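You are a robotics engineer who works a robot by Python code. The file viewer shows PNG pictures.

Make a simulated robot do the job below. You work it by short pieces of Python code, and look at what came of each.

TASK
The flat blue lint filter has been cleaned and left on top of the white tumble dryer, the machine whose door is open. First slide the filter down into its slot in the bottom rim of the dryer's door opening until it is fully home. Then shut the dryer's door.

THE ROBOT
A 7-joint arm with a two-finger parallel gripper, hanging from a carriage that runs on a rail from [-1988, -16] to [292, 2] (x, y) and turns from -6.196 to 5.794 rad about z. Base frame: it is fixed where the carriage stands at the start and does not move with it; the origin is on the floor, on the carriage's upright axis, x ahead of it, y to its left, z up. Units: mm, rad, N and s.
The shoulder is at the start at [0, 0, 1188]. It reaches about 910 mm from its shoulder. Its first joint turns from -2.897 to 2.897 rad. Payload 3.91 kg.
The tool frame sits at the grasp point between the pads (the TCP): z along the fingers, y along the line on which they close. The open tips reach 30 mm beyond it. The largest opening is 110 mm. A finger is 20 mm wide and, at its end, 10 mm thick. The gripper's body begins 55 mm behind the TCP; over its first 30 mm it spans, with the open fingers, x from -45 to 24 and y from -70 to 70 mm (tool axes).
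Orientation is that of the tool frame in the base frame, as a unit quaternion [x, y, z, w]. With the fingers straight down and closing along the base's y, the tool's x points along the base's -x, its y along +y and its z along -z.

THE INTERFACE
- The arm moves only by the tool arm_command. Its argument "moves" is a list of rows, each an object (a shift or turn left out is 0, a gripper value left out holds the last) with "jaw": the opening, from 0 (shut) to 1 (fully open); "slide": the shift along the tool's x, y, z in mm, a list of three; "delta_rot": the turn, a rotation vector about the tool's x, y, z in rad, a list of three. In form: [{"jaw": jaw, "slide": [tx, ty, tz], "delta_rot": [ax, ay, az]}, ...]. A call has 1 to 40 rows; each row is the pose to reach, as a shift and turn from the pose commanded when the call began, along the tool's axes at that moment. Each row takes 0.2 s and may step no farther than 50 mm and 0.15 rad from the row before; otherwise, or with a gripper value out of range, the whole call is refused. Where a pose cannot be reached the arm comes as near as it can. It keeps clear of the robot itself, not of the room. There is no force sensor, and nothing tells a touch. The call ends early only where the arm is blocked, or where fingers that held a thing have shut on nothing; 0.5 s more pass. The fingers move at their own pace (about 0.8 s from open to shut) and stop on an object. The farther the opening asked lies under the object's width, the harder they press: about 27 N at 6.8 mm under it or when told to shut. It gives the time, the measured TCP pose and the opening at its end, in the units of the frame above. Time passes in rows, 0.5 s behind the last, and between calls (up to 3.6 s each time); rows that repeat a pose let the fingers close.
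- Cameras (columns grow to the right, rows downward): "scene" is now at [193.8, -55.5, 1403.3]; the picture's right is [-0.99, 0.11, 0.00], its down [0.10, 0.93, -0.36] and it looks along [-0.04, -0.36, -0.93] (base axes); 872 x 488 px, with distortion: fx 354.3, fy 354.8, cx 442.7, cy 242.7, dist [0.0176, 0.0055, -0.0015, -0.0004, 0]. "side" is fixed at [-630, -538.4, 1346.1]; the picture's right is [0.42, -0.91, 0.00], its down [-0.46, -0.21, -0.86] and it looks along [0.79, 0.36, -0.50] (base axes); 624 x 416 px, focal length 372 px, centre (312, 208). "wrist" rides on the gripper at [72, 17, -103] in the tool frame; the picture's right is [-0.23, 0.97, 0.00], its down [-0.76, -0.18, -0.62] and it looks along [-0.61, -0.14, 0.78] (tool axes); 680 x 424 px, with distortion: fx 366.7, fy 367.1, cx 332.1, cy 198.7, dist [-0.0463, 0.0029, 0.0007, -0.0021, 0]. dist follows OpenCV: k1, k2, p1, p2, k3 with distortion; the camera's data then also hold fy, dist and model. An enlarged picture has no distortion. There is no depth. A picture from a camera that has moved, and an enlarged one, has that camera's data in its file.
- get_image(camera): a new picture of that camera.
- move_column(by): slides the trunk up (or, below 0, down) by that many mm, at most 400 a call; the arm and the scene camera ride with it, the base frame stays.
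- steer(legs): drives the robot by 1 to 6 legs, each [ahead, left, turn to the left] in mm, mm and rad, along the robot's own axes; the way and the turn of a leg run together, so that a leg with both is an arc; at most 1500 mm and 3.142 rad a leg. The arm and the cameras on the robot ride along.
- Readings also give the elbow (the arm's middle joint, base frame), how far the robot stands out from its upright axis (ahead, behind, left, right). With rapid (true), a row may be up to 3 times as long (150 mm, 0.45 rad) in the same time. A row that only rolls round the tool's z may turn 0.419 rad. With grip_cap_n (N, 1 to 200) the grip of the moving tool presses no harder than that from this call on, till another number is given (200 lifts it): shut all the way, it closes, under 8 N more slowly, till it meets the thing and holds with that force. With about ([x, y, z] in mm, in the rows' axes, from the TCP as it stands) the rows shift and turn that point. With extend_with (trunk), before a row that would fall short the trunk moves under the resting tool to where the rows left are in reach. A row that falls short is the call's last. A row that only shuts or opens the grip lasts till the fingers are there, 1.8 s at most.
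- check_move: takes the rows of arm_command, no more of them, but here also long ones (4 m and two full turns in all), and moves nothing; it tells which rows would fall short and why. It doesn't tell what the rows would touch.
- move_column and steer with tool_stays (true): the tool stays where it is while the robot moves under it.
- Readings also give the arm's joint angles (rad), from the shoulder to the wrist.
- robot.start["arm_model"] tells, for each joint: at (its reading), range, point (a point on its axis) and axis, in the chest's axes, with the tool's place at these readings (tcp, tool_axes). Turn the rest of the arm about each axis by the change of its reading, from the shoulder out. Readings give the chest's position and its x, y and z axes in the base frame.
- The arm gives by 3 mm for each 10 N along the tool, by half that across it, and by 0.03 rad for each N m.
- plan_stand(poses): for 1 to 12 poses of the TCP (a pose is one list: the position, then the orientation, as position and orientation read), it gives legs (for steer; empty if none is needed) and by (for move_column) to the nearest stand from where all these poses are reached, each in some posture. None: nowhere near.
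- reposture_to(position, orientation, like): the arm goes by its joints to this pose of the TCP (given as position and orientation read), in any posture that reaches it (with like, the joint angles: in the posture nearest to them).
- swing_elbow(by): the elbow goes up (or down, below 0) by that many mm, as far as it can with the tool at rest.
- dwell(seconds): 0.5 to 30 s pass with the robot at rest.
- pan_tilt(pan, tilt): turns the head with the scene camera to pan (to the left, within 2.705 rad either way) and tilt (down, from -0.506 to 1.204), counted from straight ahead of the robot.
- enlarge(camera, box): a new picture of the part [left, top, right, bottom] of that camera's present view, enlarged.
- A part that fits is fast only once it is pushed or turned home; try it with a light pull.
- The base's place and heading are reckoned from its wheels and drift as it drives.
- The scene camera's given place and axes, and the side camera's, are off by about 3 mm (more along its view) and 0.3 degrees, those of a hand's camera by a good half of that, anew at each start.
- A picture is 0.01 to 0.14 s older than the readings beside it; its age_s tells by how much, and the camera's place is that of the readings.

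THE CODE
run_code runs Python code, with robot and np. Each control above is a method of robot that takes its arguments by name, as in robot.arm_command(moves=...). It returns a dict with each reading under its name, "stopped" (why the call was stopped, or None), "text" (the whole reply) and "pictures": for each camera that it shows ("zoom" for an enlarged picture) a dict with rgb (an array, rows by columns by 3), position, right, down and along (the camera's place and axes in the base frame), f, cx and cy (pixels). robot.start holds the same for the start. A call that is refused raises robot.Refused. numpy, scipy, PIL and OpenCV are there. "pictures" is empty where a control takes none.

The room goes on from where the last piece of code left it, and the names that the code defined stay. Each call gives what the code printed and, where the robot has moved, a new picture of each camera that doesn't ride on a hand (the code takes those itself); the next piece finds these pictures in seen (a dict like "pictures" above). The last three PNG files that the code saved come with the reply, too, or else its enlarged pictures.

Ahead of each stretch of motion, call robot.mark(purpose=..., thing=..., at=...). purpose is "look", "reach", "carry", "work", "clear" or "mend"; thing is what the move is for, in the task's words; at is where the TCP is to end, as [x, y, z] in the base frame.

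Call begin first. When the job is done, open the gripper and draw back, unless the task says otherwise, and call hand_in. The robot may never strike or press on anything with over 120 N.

Request:
begin()

```text
The code runs in /workdir/runs/start0.
time: 0.0
position: [79.2, -465.2, 1217.5]
orientation: [0.0, 1.0, 0.0, 0.001]
opening: 110.3
joint angles: [0.504, 1.955, 1.286, 1.667, 1.15, 1.796, 0.867]
elbow: [267.8, -190.0, 1331.4]
trunk travel left (down, up): [-110.0, 470.0]
robot x, y, heading: [0.3, -0.7, -0.0]
stands out: [346.0, 96.0, 96.0, 534.0]
chest position: [-0.4, -0.7, 1188.3]
chest axes: [[1.0, 0.0, 0.0], [0.0, 1.0, 0.0], [0.0, 0.0, 1.0]]
head pan, tilt: [-1.682, 1.201]
at 0 s; pictures: scene, side
```

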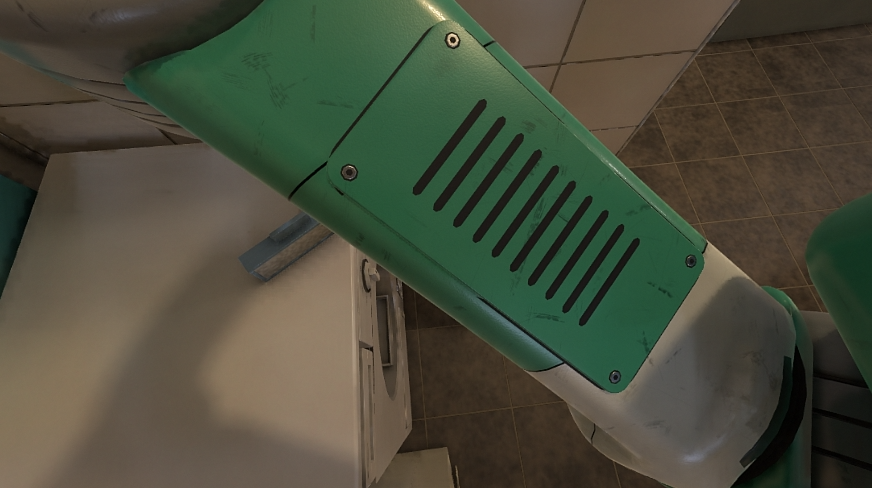

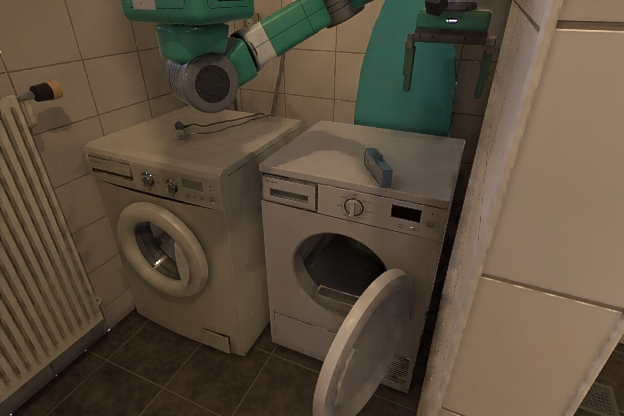

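```python
from PIL import Image
import json
s=robot.start
print({k:v for k,v in s.items() if k not in('pictures','text')})
for k,p in s['pictures'].items():
    print(k,{a:b for a,b in p.items() if a!='rgb'})
w=robot.get_image(camera='wrist')
print(w['text'])
Image.fromarray(w['pictures']['wrist']['rgb']).save('w0.png')
z=robot.enlarge(camera='side',box=[340,130,420,200]); Image.fromarray(z['pictures']['zoom']['rgb']).save('z1.png'); Zf=z['pictures']['zoom']
print(z['text'])
z=robot.enlarge(camera='side',box=[280,220,420,330]); Image.fromarray(z['pictures']['zoom']['rgb']).save('z2.png'); Zs=z['pictures']['zoom']
```

```text
{'stopped': None, 'time': 0.0, 'position': [79.2, -465.2, 1217.5], 'orientation': [0.0, 1.0, 0.0, 0.001], 'opening': 110.3, 'joint angles': [0.504, 1.955, 1.286, 1.667, 1.15, 1.796, 0.867], 'elbow': [267.8, -190.0, 1331.4], 'trunk travel left (down, up)': [-110.0, 470.0], 'robot x, y, heading': [0.3, -0.7, -0.0], 'stands out': [346.0, 96.0, 96.0, 534.0], 'chest position': [-0.4, -0.7, 1188.3], 'chest axes': [[1.0, 0.0, 0.0], [0.0, 1.0, 0.0], [0.0, 0.0, 1.0]], 'head pan, tilt': [-1.682, 1.201], 'arm_model': {'at': [0.50388, 1.95547, 1.28666, 1.66644, 1.15035, 1.79559, 0.86743], 'range': [[-2.86234, 2.86234], [-1.15192, 2.16421], [-2.56563, 2.56563], [0.03491, 2.56563], [-2.86234, 2.86234], [-2.00713, 2.00713], [-3.00197, 3.00197]], 'point': [[0.0, 0.0, 102.8], [0.0, 0.0, 0.0], [86.6, -47.7, 40.0], [267.8, -188.8, 143.2], [226.6, -290.3, 182.7], [79.0, -464.4, 234.9], [79.0, -464.4, 164.9]], 'axis': [[0.0, 0.0, -1.0], [-0.4828, -0.8757, 0.0], [0.8117, -0.4476, 0.3752], [0.18, -0.4195, -0.8897], [-0.6305, -0.7435, 0.2229], [0.7627, -0.6467, 0.0005], [0.0004, -0.0003, -1.0]], 'slides': [False, False, False, False, False, False, False], 'tcp': [79.0, -464.4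, 29.9], 'tool_axes': [[-1.0, -0.0002, -0.0004], [-0.0002, 1.0, -0.0003], [0.0004, -0.0003, -1.0]]}}
scene {'position': array([ 193.8,  -55.5, 1403.3]), 'right': array([-0.9938,  0.1116,  0.    ]), 'down': array([ 0.104 ,  0.9262, -0.3624]), 'along': array([-0.0404, -0.3601, -0.932 ]), 'f': 354.3, 'cx': 442.7, 'cy': 242.7, 'fy': 354.8, 'dist': array([ 0.0176,  0.0055, -0.0015, -0.0004,  0.    ]), 'model': 'radial', 'age_s': 0.041}
wrist {'position': array([   7. , -447.6, 1321. ]), 'right': array([ 2.261e-01,  9.741e-01, -5.000e-04]), 'down': array([ 0.7622, -0.1766,  0.6228]), 'along': array([ 0.6066, -0.1412, -0.7824]), 'f': 366.7, 'cx': 332.1, 'cy': 198.7, 'fy': 367.1, 'dist': array([-0.0463,  0.0029,  0.0007, -0.0021,  0.    ]), 'model': 'radial', 'age_s': 0.048}
side {'position': array([-630. , -538.4, 1346.1]), 'right': array([ 0.4155, -0.9096,  0.    ]), 'down': array([-0.4585, -0.2094, -0.8637]), 'along': array([ 0.7856,  0.3589, -0.504 ]), 'f': 372.3, 'cx': 312.0, 'cy': 208.0, 'age_s': 0.048}
taken
5.94 times; it has an f, cx and cy of its own
at 0 s; pictures: w0.png, z1.png, z2.png
```

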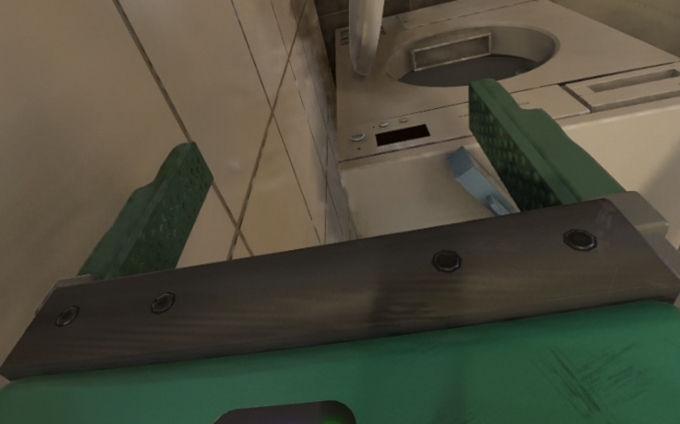

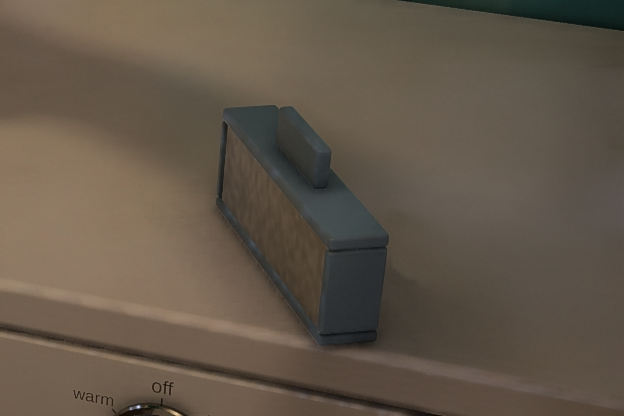

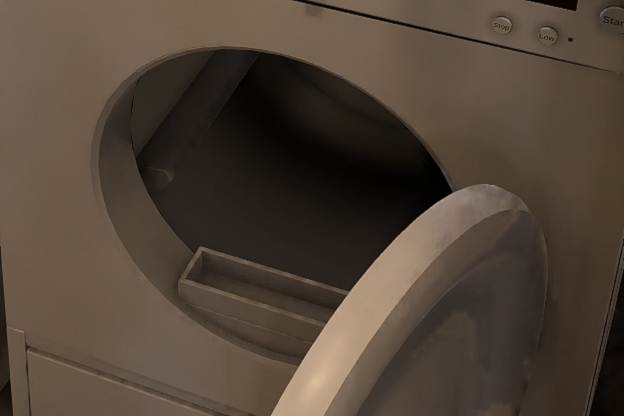

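```python
import cv2
def show(p,name,g=0.6,sc=1.5):
    a=p['rgb'].astype(float)/255
    a=a/max(np.percentile(a,99.7),0.2)
    a=(np.clip(a,0,1)**g*255).astype(np.uint8)
    if sc!=1: a=cv2.resize(a,None,fx=sc,fy=sc,interpolation=cv2.INTER_CUBIC)
    Image.fromarray(a).save(name)
def zoom(cam,box,name,g=0.8,sc=1):
    p=robot.enlarge(camera=cam,box=box)['pictures']['zoom']; show(p,name,g,sc); 
    print(name,p['rgb'].shape,{a:b for a,b in p.items() if a!='rgb'})
    return p
def ray(p,u,v):
    fx=p['f']; fy=p.get('fy',fx)
    if 'dist' in p and p['dist'] is not None:
        K=np.array([[fx,0,p['cx']],[0,fy,p['cy']],[0,0,1]])
        x,y=cv2.undistortPoints(np.array([[[u,v]]],float),K,np.array(p['dist'],float))[0,0]
    else: x,y=(u-p['cx'])/fx,(v-p['cy'])/fy
    d=np.array(p['along'])+x*np.array(p['right'])+y*np.array(p['down'])
    return np.array(p['position'],float),d/np.linalg.norm(d)
def tri(*obs):
    A=np.zeros((3,3));b=np.zeros(3);rs=[ray(*o) for o in obs]
    for o,d in rs:
        M=np.eye(3)-np.outer(d,d);A+=M;b+=M@o
    X=np.linalg.solve(A,b)
    return X,[round(float(np.linalg.norm(np.cross(X-o,d))),1) for o,d in rs]
def onz(p,u,v,z):
    o,d=ray(p,u,v);return o+d*(z-o[2])/d[2]
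def onplane(p,u,v,P,n):
    o,d=ray(p,u,v);return o+d*((np.array(P)-o)@n)/(d@n)
def proj(p,X):
    X=np.atleast_2d(X)-np.array(p['position'])
    c=np.stack([X@p['right'],X@p['down'],X@p['along']],1)
    fx=p['f']; fy=p.get('fy',fx)
    K=np.array([[fx,0,p['cx']],[0,fy,p['cy']],[0,0,1]])
    d=np.array(p['dist'],float) if p.get('dist') is not None else np.zeros(5)
    return cv2.projectPoints(c,np.zeros(3),np.zeros(3),K,d)[0][:,0]
W0=w['pictures']['wrist']; S0=s['pictures']['scene']; D0=s['pictures']['side']
Sf=zoom('scene',[220,200,370,290],'a.png')
Ss=zoom('scene',[300,260,520,400],'b.png')
Ws=zoom('wrist',[390,10,520,90],'c.png')
```

```text
a.png (487, 872, 3) {'position': array([ 193.8,  -55.5, 1403.3]), 'right': array([-0.9938,  0.1116,  0.    ]), 'down': array([ 0.104 ,  0.9262, -0.3624]), 'along': array([-0.0404, -0.3601, -0.932 ]), 'f': 1923.9, 'cx': 1232.4, 'cy': 230.9, 'age_s': 0.041}
b.png (487, 872, 3) {'position': array([ 193.8,  -55.5, 1403.3]), 'right': array([-0.9938,  0.1116,  0.    ]), 'down': array([ 0.104 ,  0.9262, -0.3624]), 'along': array([-0.0404, -0.3601, -0.932 ]), 'f': 1237.6, 'cx': 549.3, 'cy': -60.4, 'age_s': 0.041}
c.png (423, 680, 3) {'position': array([   7. , -447.6, 1321. ]), 'right': array([ 2.261e-01,  9.741e-01, -5.000e-04]), 'down': array([ 0.7622, -0.1766,  0.6228]), 'along': array([ 0.6066, -0.1412, -0.7824]), 'f': 1832.6, 'cx': -289.9, 'cy': 969.5, 'age_s': 0.048}
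at 0 s; pictures: a.png, b.png, c.png
```

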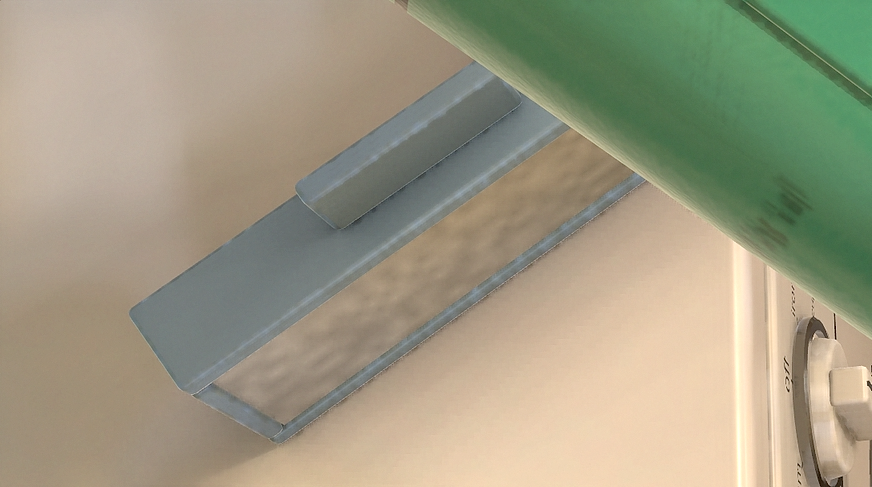

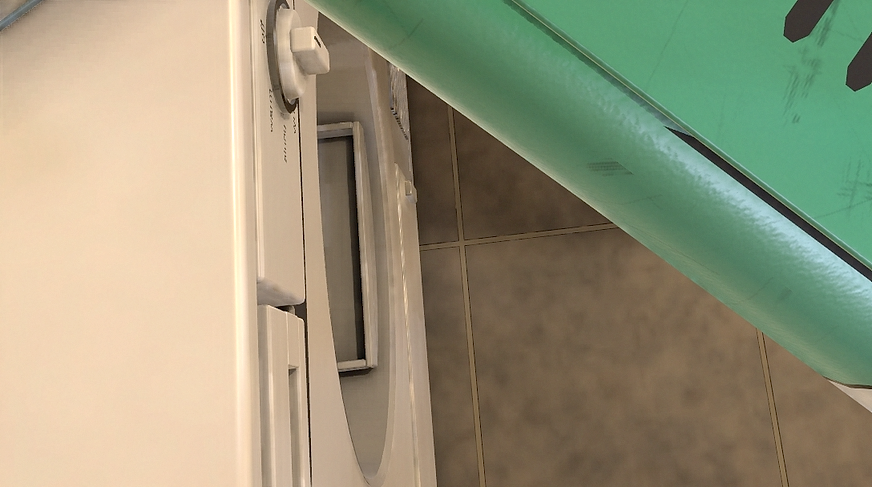

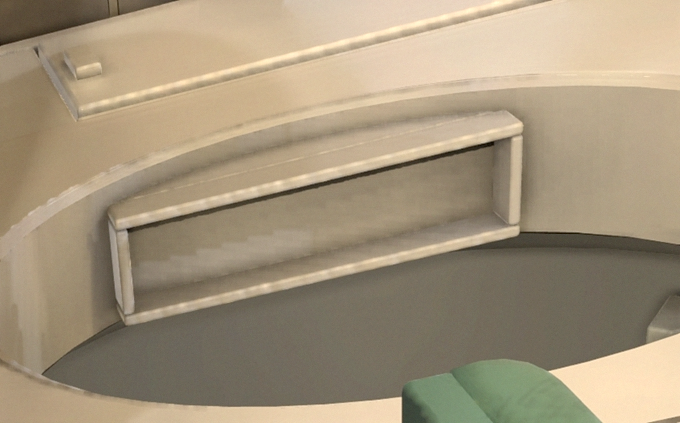

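```python
Zs2=zoom('side',[305,275,375,320],'a.png',sc=2)
Wf=zoom('wrist',[430,140,540,220],'b.png',sc=2)
show(Zf,'c.png',0.8,2); print({a:b for a,b in Zf.items() if a!='rgb'})
print(tri((Ws,523,125),(Zs,179,281),(Ss,374,368)))
print(tri((Ws,520,235),(Zs,200,246)))
print(tri((Ws,113,221),(Ss,358,122)))
```

```text
a.png (416, 624, 3) {'position': array([-630. , -538.4, 1346.1]), 'right': array([ 0.4155, -0.9096,  0.    ]), 'down': array([-0.4585, -0.2094, -0.8637]), 'along': array([ 0.7856,  0.3589, -0.504 ]), 'f': 3319.1, 'cx': 62.4, 'cy': -589.8, 'age_s': 0.048}
b.png (423, 680, 3) {'position': array([   7. , -447.6, 1321. ]), 'right': array([ 2.261e-01,  9.741e-01, -5.000e-04]), 'down': array([ 0.7622, -0.1766,  0.6228]), 'along': array([ 0.6066, -0.1412, -0.7824]), 'f': 1906.6, 'cx': -467.7, 'cy': 311.1, 'age_s': 0.048}
{'position': array([-630. , -538.4, 1346.1]), 'right': array([ 0.4155, -0.9096,  0.    ]), 'down': array([-0.4585, -0.2094, -0.8637]), 'along': array([ 0.7856,  0.3589, -0.504 ]), 'f': 2212.8, 'cx': -92.1, 'cy': 463.5, 'age_s': 0.048}
(array([ 328.83650134, -111.18891226,  355.65573964]), [0.9, 1.0, 0.9])
(array([ 379.89102438, -112.75548356,  361.2033645 ]), [0.0, 0.0])
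(array([ 330.35315611, -312.23416499,  351.30320312]), [0.8, 0.8])
at 0 s; pictures: a.png, b.png, c.png
```

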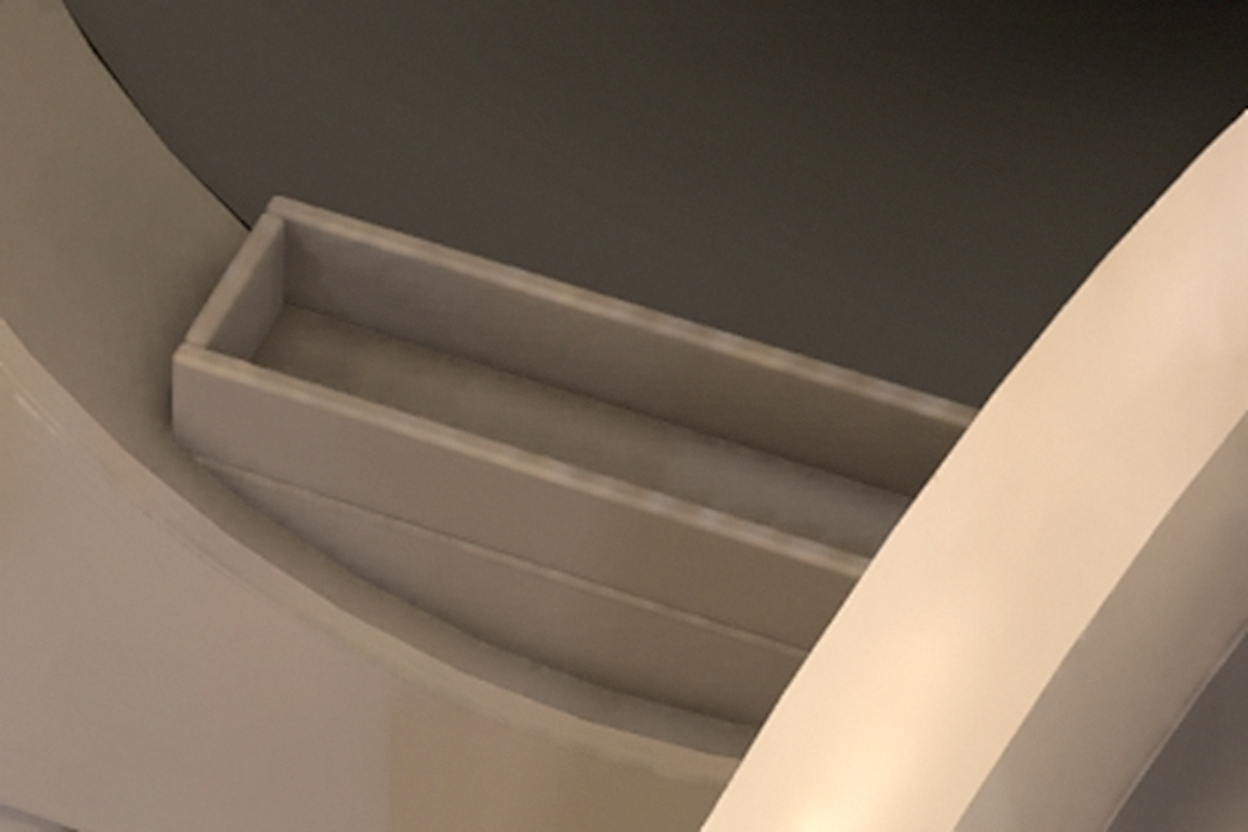

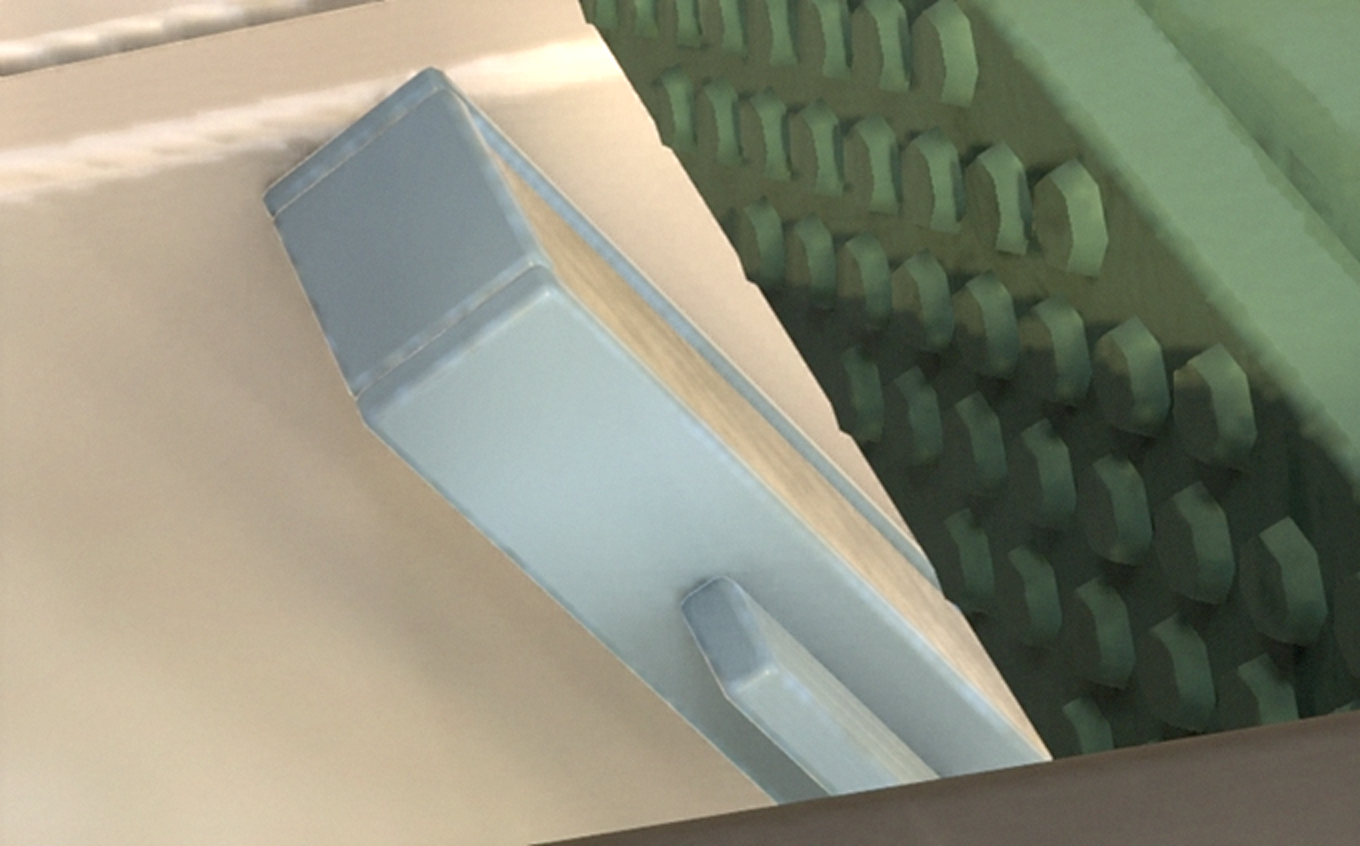

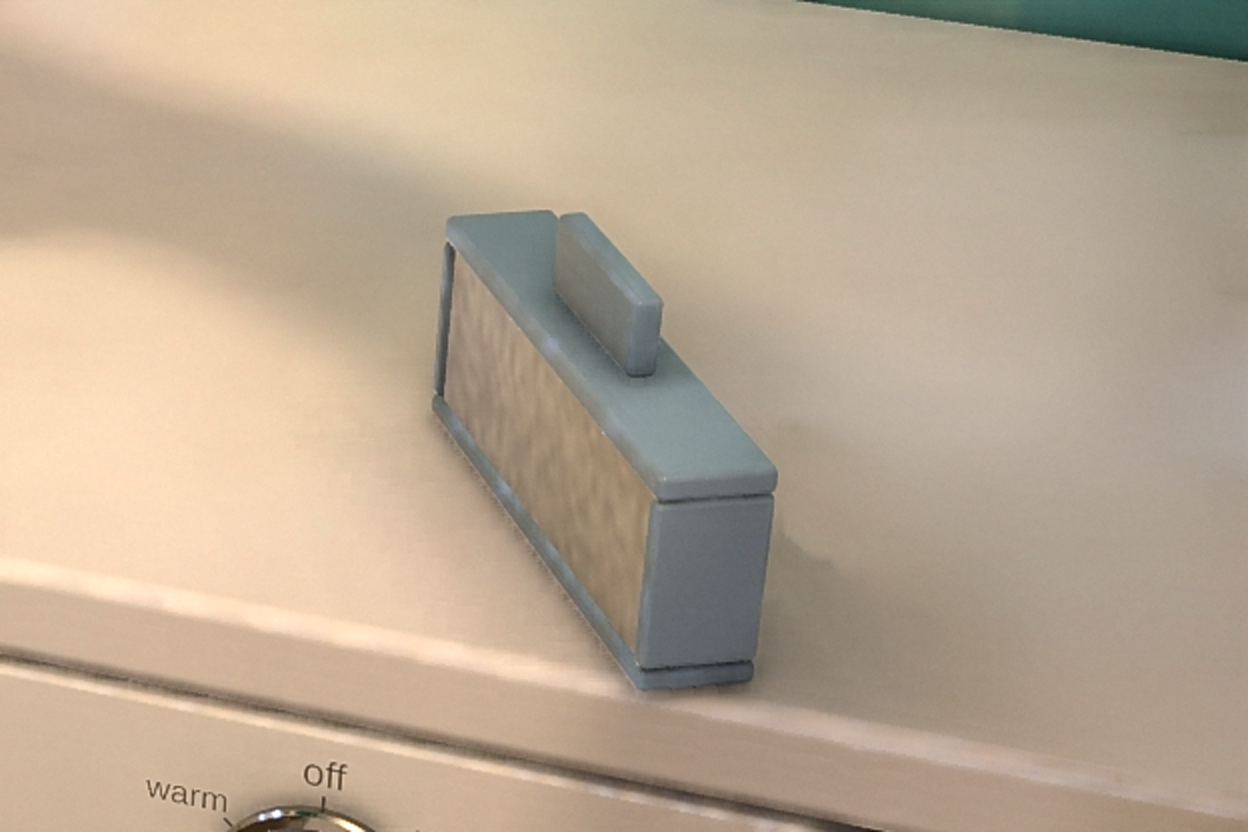

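```python
np.set_printoptions(precision=3,suppress=True,linewidth=160)
h=lambda p,u,v,k=2:(p,(u+.5)/k-.5,(v+.5)/k-.5)
F={
'nlt':tri(h(Zf,657,482),h(Wf,549,287)),
'nrt':tri(h(Zf,777,470),h(Wf,368,424)),
'nlb':tri(h(Zf,641,690),h(Wf,432,67)),
'nrb':tri(h(Zf,752,680),h(Wf,263,195)),
'flt':tri(h(Zf,446,218),(Sf,182,390)),
'frt':tri(h(Zf,555,209),(Sf,129,311)),
'flb':tri(h(Zf,432,408),(Sf,280,443)),
'tnl':tri(h(Zf,636,304),h(Wf,771,672)),
'tnr':tri(h(Zf,662,301),h(Wf,727,695)),
'tfl':tri(h(Zf,560,215),(Sf,307,203)),
'tfr':tri(h(Zf,584,212),(Sf,296,184)),
'tnlb':tri(h(Zf,629,376),h(Wf,725,574),(Sf,521,102)),
'tflb':tri(h(Zf,554,290),(Sf,338,230)),
}
for k,v in F.items(): print(k,v)
Zd=zoom('side',[240,190,480,416],'a.png',sc=2)
Wd=zoom('wrist',[300,0,580,170],'b.png',sc=2)
show(D0,'c.png',0.6,2)
```

```text
nlt (array([ 311.19 , -324.507,  915.041]), [0.2, 0.2])
nrt (array([ 326.865, -348.253,  916.289]), [0.4, 0.4])
nlb (array([ 310.54 , -325.189,  861.238]), [0.6, 0.6])
nrb (array([ 326.25 , -348.42 ,  861.449]), [0.3, 0.3])
flt (array([ 452.   , -229.194,  915.936]), [0.9, 0.9])
frt (array([ 468.245, -253.632,  916.311]), [0.1, 0.1])
flb (array([ 451.478, -229.424,  861.324]), [0.8, 0.8])
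tnl (array([ 363.1  , -302.692,  936.616]), [0.1, 0.1])
tnr (array([ 364.747, -308.553,  937.777]), [0.1, 0.1])
tfl (array([ 412.846, -269.857,  936.963]), [0.6, 0.6])
tfr (array([ 415.69 , -275.265,  937.66 ]), [0.7, 0.7])
tnlb (array([ 363.767, -302.563,  917.434]), [0.2, 1.6, 1.5])
tflb (array([ 413.448, -270.085,  916.583]), [0.8, 0.8])
a.png (416, 624, 3) {'position': array([-630. , -538.4, 1346.1]), 'right': array([ 0.415, -0.91 ,  0.   ]), 'down': array([-0.459, -0.209, -0.864]), 'along': array([ 0.786,  0.359, -0.504]), 'f': 685.4, 'cx': 223.6, 'cy': 33.1, 'age_s': 0.048}
b.png (423, 680, 3) {'position': array([   7. , -447.6, 1321. ]), 'right': array([ 0.226,  0.974, -0.001]), 'down': array([ 0.762, -0.177,  0.623]), 'along': array([ 0.607, -0.141, -0.782]), 'f': 856.7, 'cx': 75.5, 'cy': 486.8, 'age_s': 0.048}
at 0 s; pictures: a.png, b.png, c.png
```

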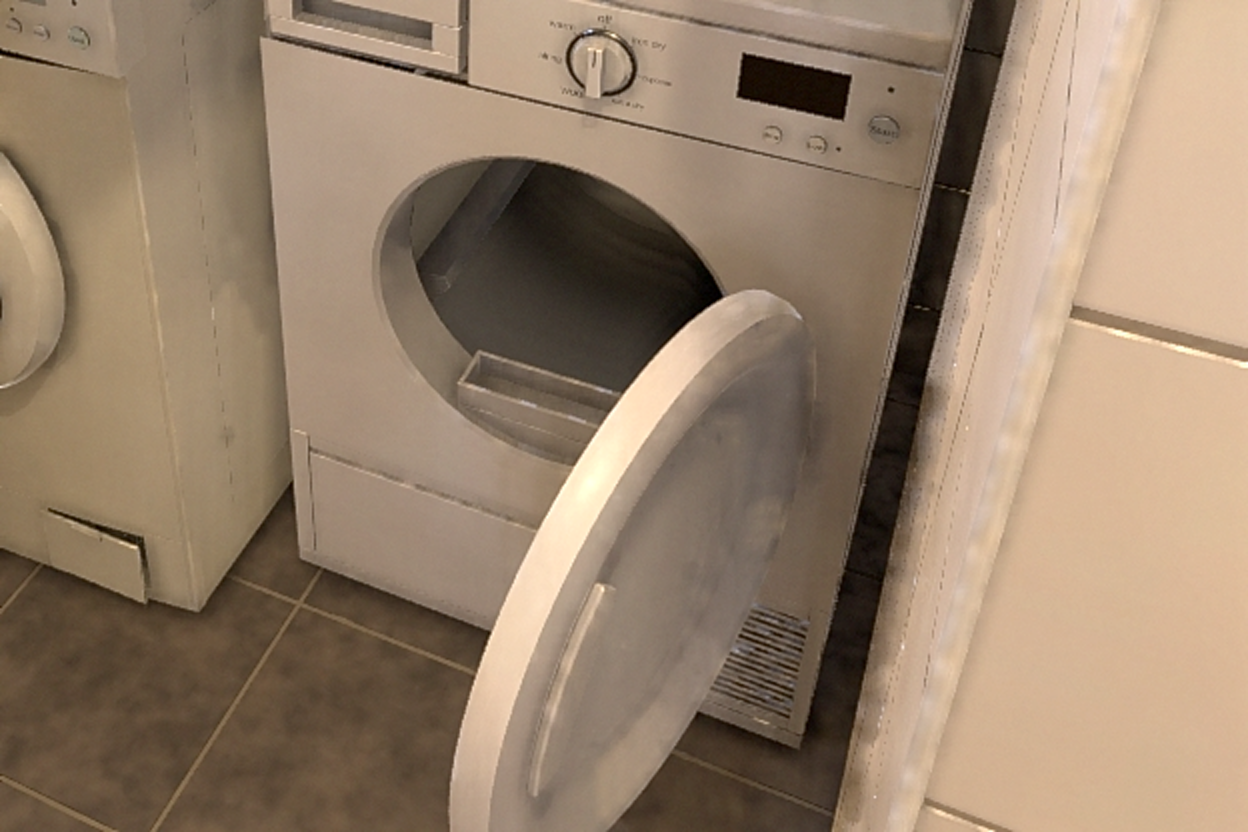

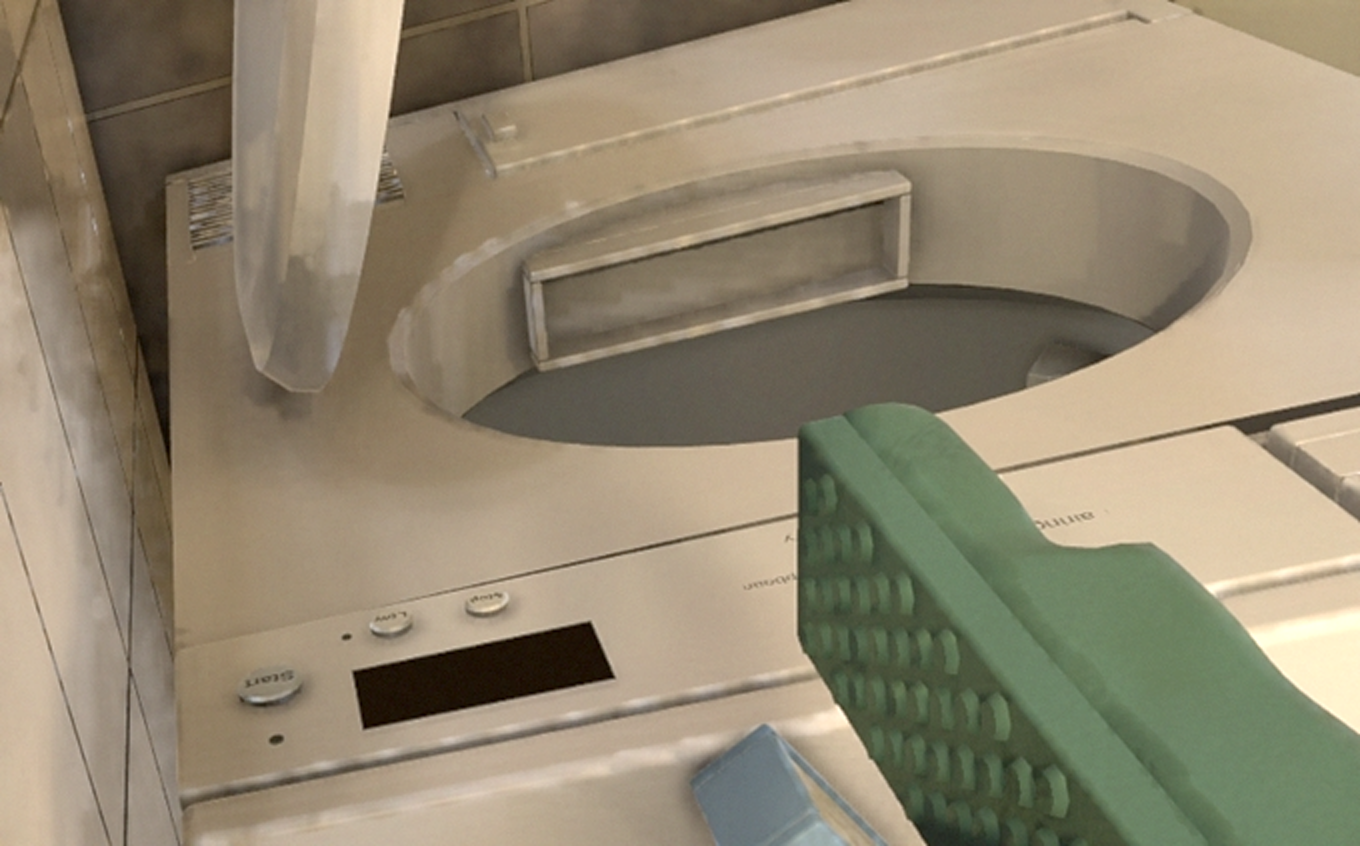

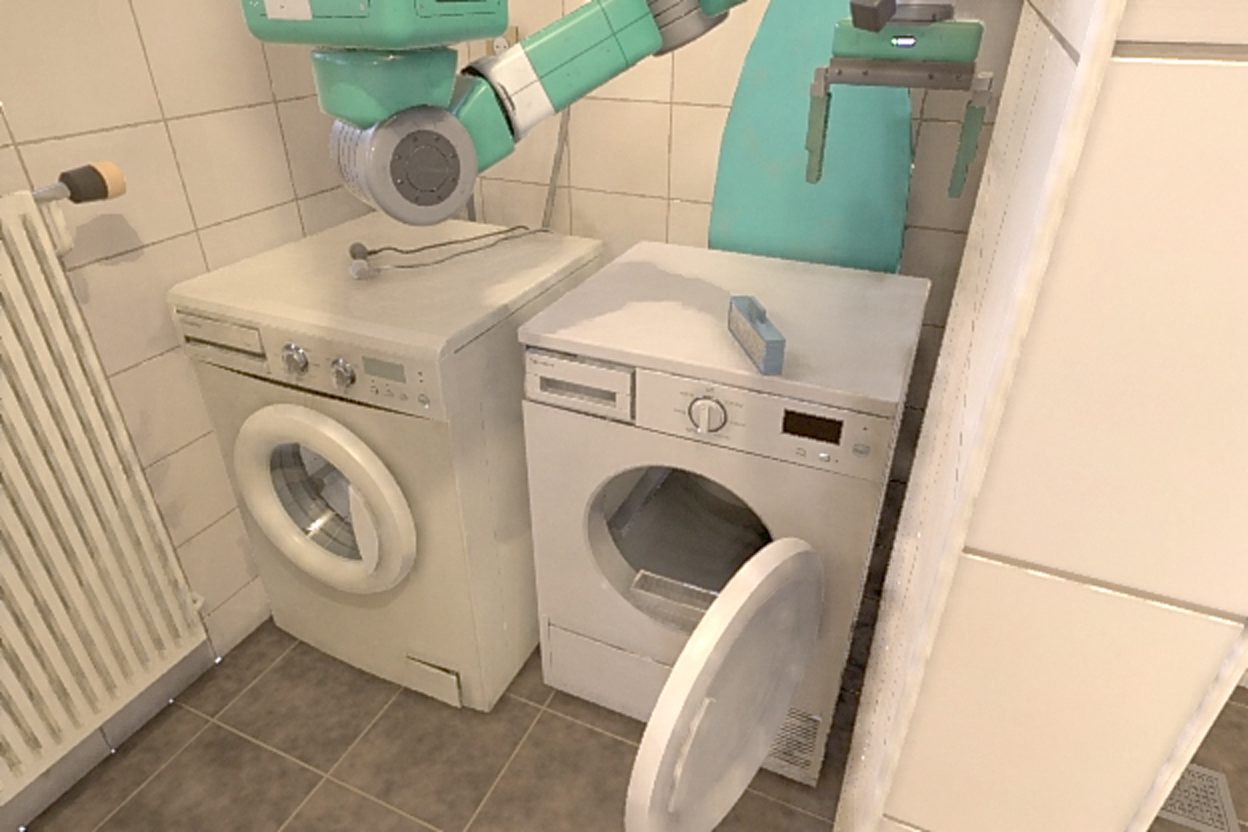

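```python
P={
'start':tri(h(Zd,884,129),h(Wd,270,684)),
'stop':tri(h(Zd,772,134),h(Wd,487,601)),
'led1':tri(h(Zd,891,90),h(Wd,276,739)),
'led2':tri(h(Zd,839,149),h(Wd,346,637)),
'dispTL':tri(h(Zd,743,53),h(Wd,614,678)),
'dispBL':tri(h(Zd,737,97),h(Wd,591,622)),
'dispTR':tri(h(Zd,852,74),h(Wd,363,729)),
'botR':tri(h(Zd,799,747),h(Wd,167,176)),
'flapTL':tri(h(Zd,308,433),h(Wd,1147,22)),
'panelBL':tri(h(Zd,469,84),h(Wd,1232,426),(Ss,303,302)),
}
for k,v in P.items(): print(k,v)
for (u,v) in [(519,328),(893,402),(930,280),(643,241)]: print('top',onz(*h(D0,u,v),861))
for (u,v) in [(50,154),(0,295),(350,250),(362,487)]: print('topS',onz(S0,u,v,861))
for (u,v) in [(300,558),(799,747),(198,612),(832,832)]: print('floor',onz(*h(Zd,u,v),0))
for (u,v) in [(698,54),(617,155),(872,25)]: print('floorS',onz(S0,u,v,0))
for (u,v) in [(57,0),(160,440)]: print('floorW',onz(*h(Wd,u,v),0))
for (u,v) in [(273,620),(30,828),(488,711)]: print('floorD',onz(*h(D0,u,v),0))
```

```text
start (array([ 309.218, -475.107,  777.153]), [0.6, 0.6])
stop (array([ 308.003, -393.041,  751.092]), [0.1, 0.1])
led1 (array([ 312.084, -474.991,  810.364]), [0.2, 0.2])
led2 (array([ 311.958, -445.129,  748.833]), [0.1, 0.1])
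dispTL (array([ 310.891, -361.569,  816.272]), [0.3, 0.3])
dispBL (array([ 311.26 , -361.094,  775.675]), [0.3, 0.3])
dispTR (array([ 310.266, -445.294,  818.063]), [0.2, 0.2])
botR (array([ 314.339, -507.841,   20.93 ]), [0.5, 0.5])
flapTL (array([310.119,  58.777, 232.734]), [2.1, 2.1])
panelBL (array([ 314.629, -127.36 ,  727.075]), [0.4, 1.8, 1.6])
top [314.257  81.254 861.   ]
top [ 310.323 -503.57   861.   ]
top [ 829.688 -504.593  861.   ]
top [829.668  84.315 861.   ]
topS [ 837.343 -506.777  861.   ]
topS [ 838.504 -254.343  861.   ]
topS [ 321.589 -269.151  861.   ]
topS [310.967  58.354 861.   ]
floor [323.878  93.418  -0.   ]
floor [ 329.145 -506.831   -0.   ]
floor [207.8   162.447   0.   ]
floor [ 251.905 -556.157    0.   ]
floorS [-1314.086 -1498.242     0.   ]
floorS [-724.885 -942.05    -0.   ]
floorS [-2247.142 -1559.107     0.   ]
floorW [ 193.919 -557.475    0.   ]
floorW [ 507.686 -557.601    0.   ]
floorD [214.253 791.35    0.   ]
floorD [-355.01   791.369    0.   ]
floorD [210.65  166.526   0.   ]
at 0 s; pictures: none, as the robot has not moved
```

```python
from scipy.optimize import least_squares
ex=np.array([1.,0,0])
pts=[onplane(*h(Zd,u,v),[312,0,0],ex) for u,v in [(373,265),(400,195),(500,156),(600,177),(680,235),(400,355),(480,430),(560,463)]]
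pts+=[onplane(*h(Wd,u,v),[312,0,0],ex) for u,v in [(388,345),(1251,225),(1000,133),(660,447),(1150,337),(570,205)]]
pts=np.array(pts)
r=least_squares(lambda c:np.hypot(pts[:,1]-c[0],pts[:,2]-c[1])-c[2],[-200,500,180]); print(r.x,r.fun)
Zdoor=zoom('side',[300,255,430,416],'a.png',sc=2)
show(W0,'b.png',0.6,2)
show(S0,'c.png',0.6,1.6)
print(onz(*h(Zs2,174,353),356),onz(*h(Zs2,273,196),356),onz(*h(Zs2,862,577),356),onz(*h(Zs2,980,410),356))
print('inner',onz(*h(Zs2,207,347),356),onz(*h(Zs2,285,215),356))
for u,v in [(113,221),(523,125),(125,324),(520,235),(128,229),(511,137),(134,312),(509,224)]: print(onz(Ws,u,v,356))
print('depth',onplane(*h(Zs2,285,302),onz(*h(Zs2,285,215),356),ex), onplane(*h(Zs2,500,552),onz(*h(Zs2,174,353),356),ex))
```

```text
[-211.828  486.177  184.4  ] [ 0.648  0.494 -0.797  0.471 -1.756  0.51  -6.469 -9.886  3.778  0.894  8.313  0.458 -3.168  6.511]
a.png (416, 624, 3) {'position': array([-630. , -538.4, 1346.1]), 'right': array([ 0.415, -0.91 ,  0.   ]), 'down': array([-0.459, -0.209, -0.864]), 'along': array([ 0.786,  0.359, -0.504]), 'f': 962.1, 'cx': 175.1, 'cy': -121.4, 'age_s': 0.048}
[ 331.219 -110.602  356.   ] [ 384.677 -110.293  356.   ] [ 330.269 -264.603  356.   ] [ 385.982 -271.418  356.   ]
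inner [ 335.782 -116.232  356.   ] [ 380.206 -115.078  356.   ]
[ 328.081 -312.571  356.   ]
[ 327.868 -111.742  356.   ]
[ 381.986 -311.271  356.   ]
[ 381.913 -110.979  356.   ]
[ 333.755 -305.496  356.   ]
[ 332.276 -117.28   356.   ]
[ 376.742 -306.125  356.   ]
[ 375.036 -116.652  356.   ]
depth [ 380.206 -115.408  330.925] [ 331.219 -185.761  329.468]
at 0 s; pictures: a.png, b.png, c.png
```

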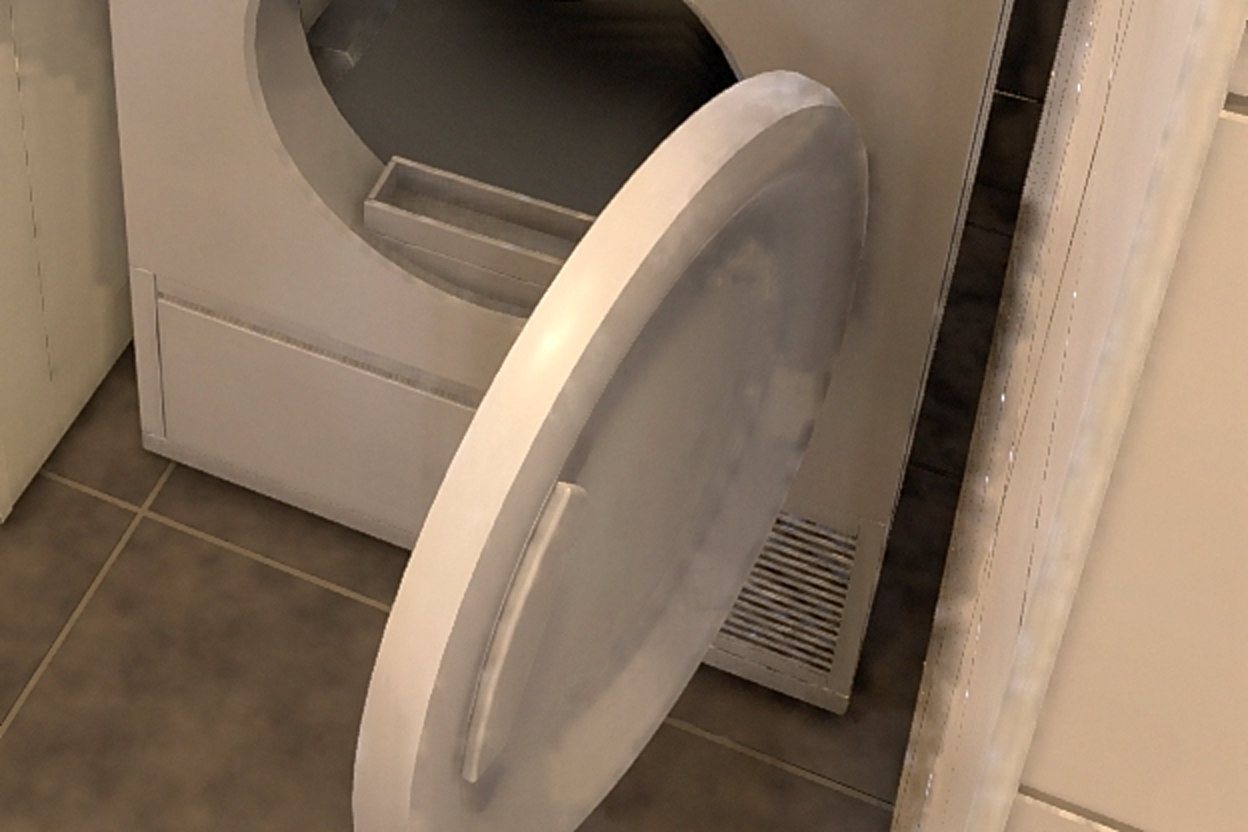

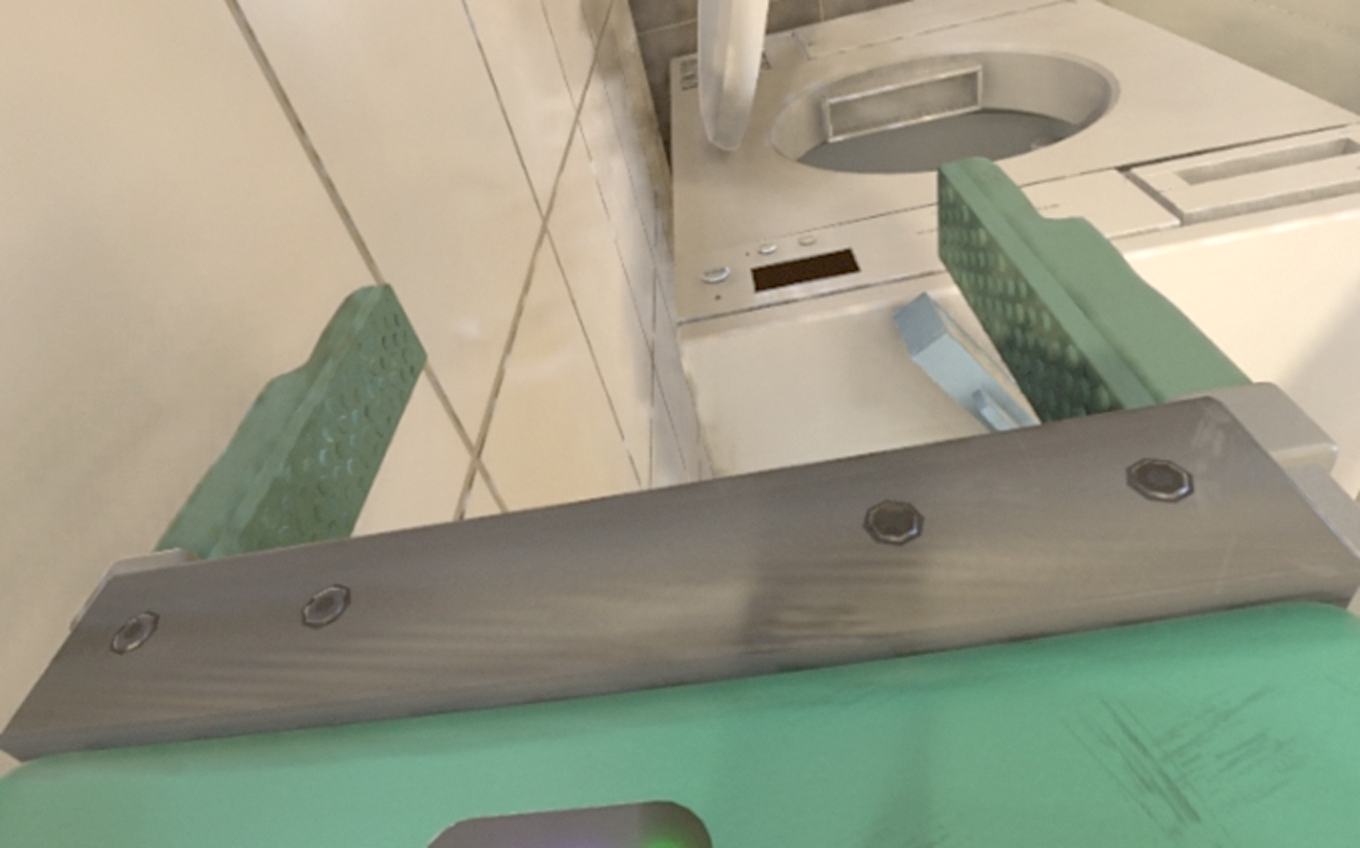

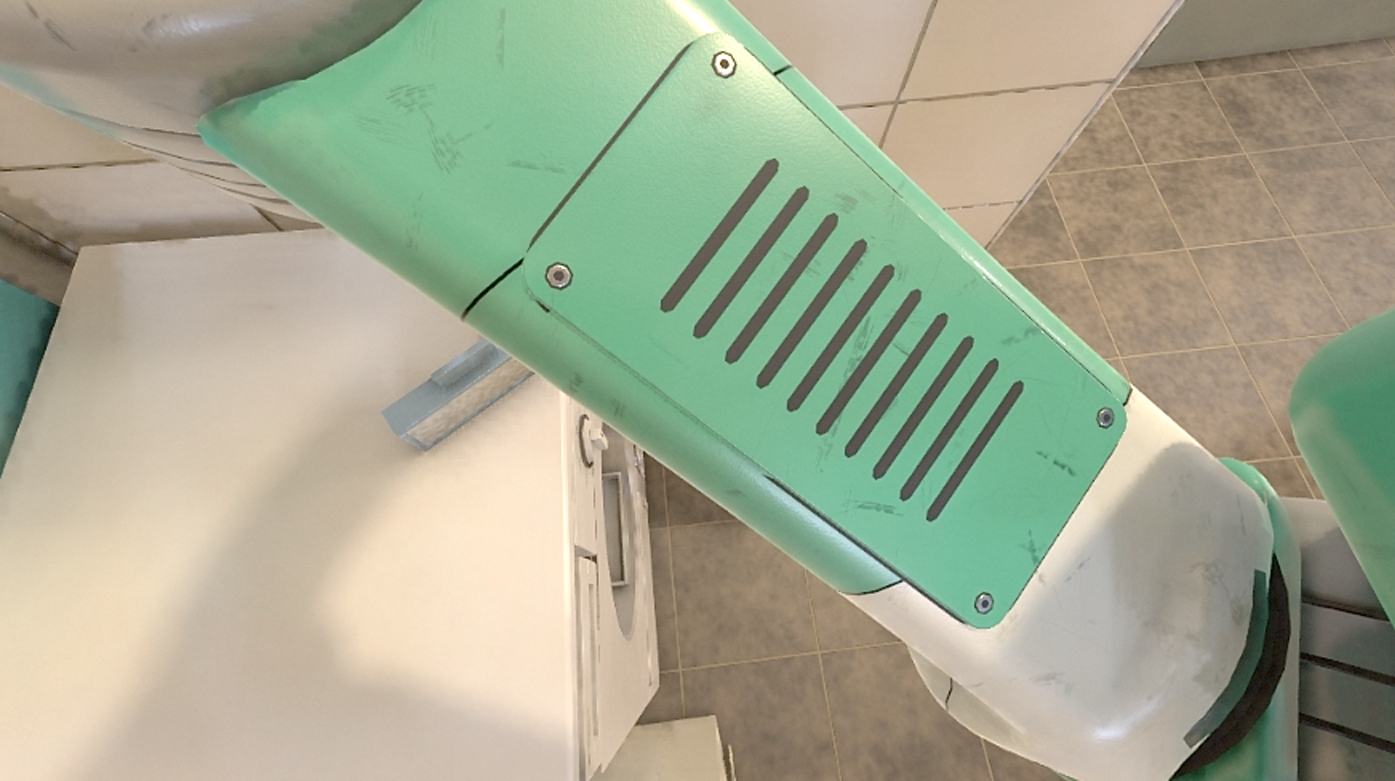

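```python
from scipy.spatial.transform import Rotation as Rot, Slerp
inner=[(353,790),(368,690),(412,550),(477,408),(530,315),(597,215),(660,145),(738,82)]
outer=[(411,810),(432,680),(480,545),(540,420),(600,310),(680,205),(750,132),(800,107)]
win=[(403,0),(385,150),(362,270),(340,360)]
wout=[(320,10),(305,130),(290,250),(275,350)]
def doorres(p):
    cx,cy,cz,a,R,t=p
    u=np.array([-np.sin(a),np.cos(a),0]); n=np.array([-np.cos(a),-np.sin(a),0])  # a = opening angle; n outward
    C=np.array([cx,cy,cz]); res=[]
    th=np.linspace(0,2*np.pi,1441)
    for cam,pp,off in[(Zdoor,inner,0),(Zdoor,outer,t),(Wd,win,0),(Wd,wout,t),(Wd,[(320,391)],0)]:
        c=proj(cam,C+off*n+R*(np.outer(np.cos(th),u)+np.outer(np.sin(th),[0,0,1])))
        for q in pp:
            q=np.array(h(cam,*q)[1:]); d=np.linalg.norm(c[:-1]-q,axis=1); i=d.argmin(); tt=c[i+1]-c[i]; tt/=np.linalg.norm(tt)
            res.append(tt[0]*(q-c[i])[1]-tt[1]*(q-c[i])[0])
    return np.array(res)
r=least_squares(doorres,[80,-430,485,np.pi/2,225,25],diff_step=1e-3,loss='soft_l1'); print(r.x,r.fun.round(1)); DOOR=r.x
am=s['arm_model']; q0=np.array(am['at']); PT=np.array(am['point']); AX=np.array(am['axis']); AX/=np.linalg.norm(AX,axis=1)[:,None]; RG=np.array(am['range'])
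def fk(q,chest=np.zeros(3),hd=0):
    R=Rot.from_rotvec([0,0,hd]).as_matrix(); t=np.array(chest,float); pts=[]
    for i in range(7):
        pts.append(R@PT[i]+t)
        Ri=Rot.from_rotvec(AX[i]*(q[i]-q0[i])).as_matrix()
        t=t+R@(PT[i]-Ri@PT[i]); R=R@Ri
    return R@np.array(am['tcp'])+t, R@np.array(am['tool_axes']).T, np.array(pts)
print(fk(np.zeros(7)))
def toolR(head,tilt,cam_up=True):
    f=np.array([np.cos(head),np.sin(head),0]); z=f*np.sin(tilt)+np.array([0,0,-np.cos(tilt)])
    x=f*np.cos(tilt)+np.array([0,0,np.sin(tilt)])
    if not cam_up: x=-x
    return np.stack([x,np.cross(z,x),z],1)
cp=np.array(s['position']); cR=Rot.from_quat(s['orientation']).as_matrix()
def row(p,R,jaw=None,p0=None,R0=None):
    p0=cp if p0 is None else p0; R0=cR if R0 is None else R0
    d={'slide':(R0.T@(np.array(p)-p0)).tolist(),'delta_rot':Rot.from_matrix(R0.T@R).as_rotvec().tolist()}
    if jaw is not None: d['jaw']=float(jaw)
    return d
for up in(True,False):
    c=robot.check_move(moves=[row([380,-275,960],toolR(np.radians(-55.9),np.radians(40),up))]); print(c)
```

```text
[  71.54  -278.838  494.107    0.9    238.617  -44.325] [-41.9   4.1  59.8  99.4 111.1  85.7  45.4  -1.9 -92.4 -35.8  11.8  41.6  52.7  34.1  -2.4 -29.7  13.5  27.6  11.1 -31.3 -65.2 -54.9 -52.4 -65.3 -48.1]
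(array([  -0.128,    0.031, -904.993]), array([[-1., -0., -0.],
       [-0.,  1., -0.],
       [ 0., -0., -1.]]), array([[   0.   ,    0.   ,  102.8  ],
       [   0.   ,    0.   ,    0.   ],
       [  -0.024,    0.04 , -106.653],
       [  37.537,    0.051, -355.615],
       [   0.022,    0.023, -465.853],
       [  -0.036,   -0.033, -699.993],
       [  -0.05 ,   -0.002, -769.993]]))
{'stopped': None, 'text': 'every row is in reach', 'every row is in reach': '', 'pictures': {}}
{'stopped': None, 'text': 'every row is in reach', 'every row is in reach': '', 'pictures': {}}
at 0 s; pictures: scene, side
```

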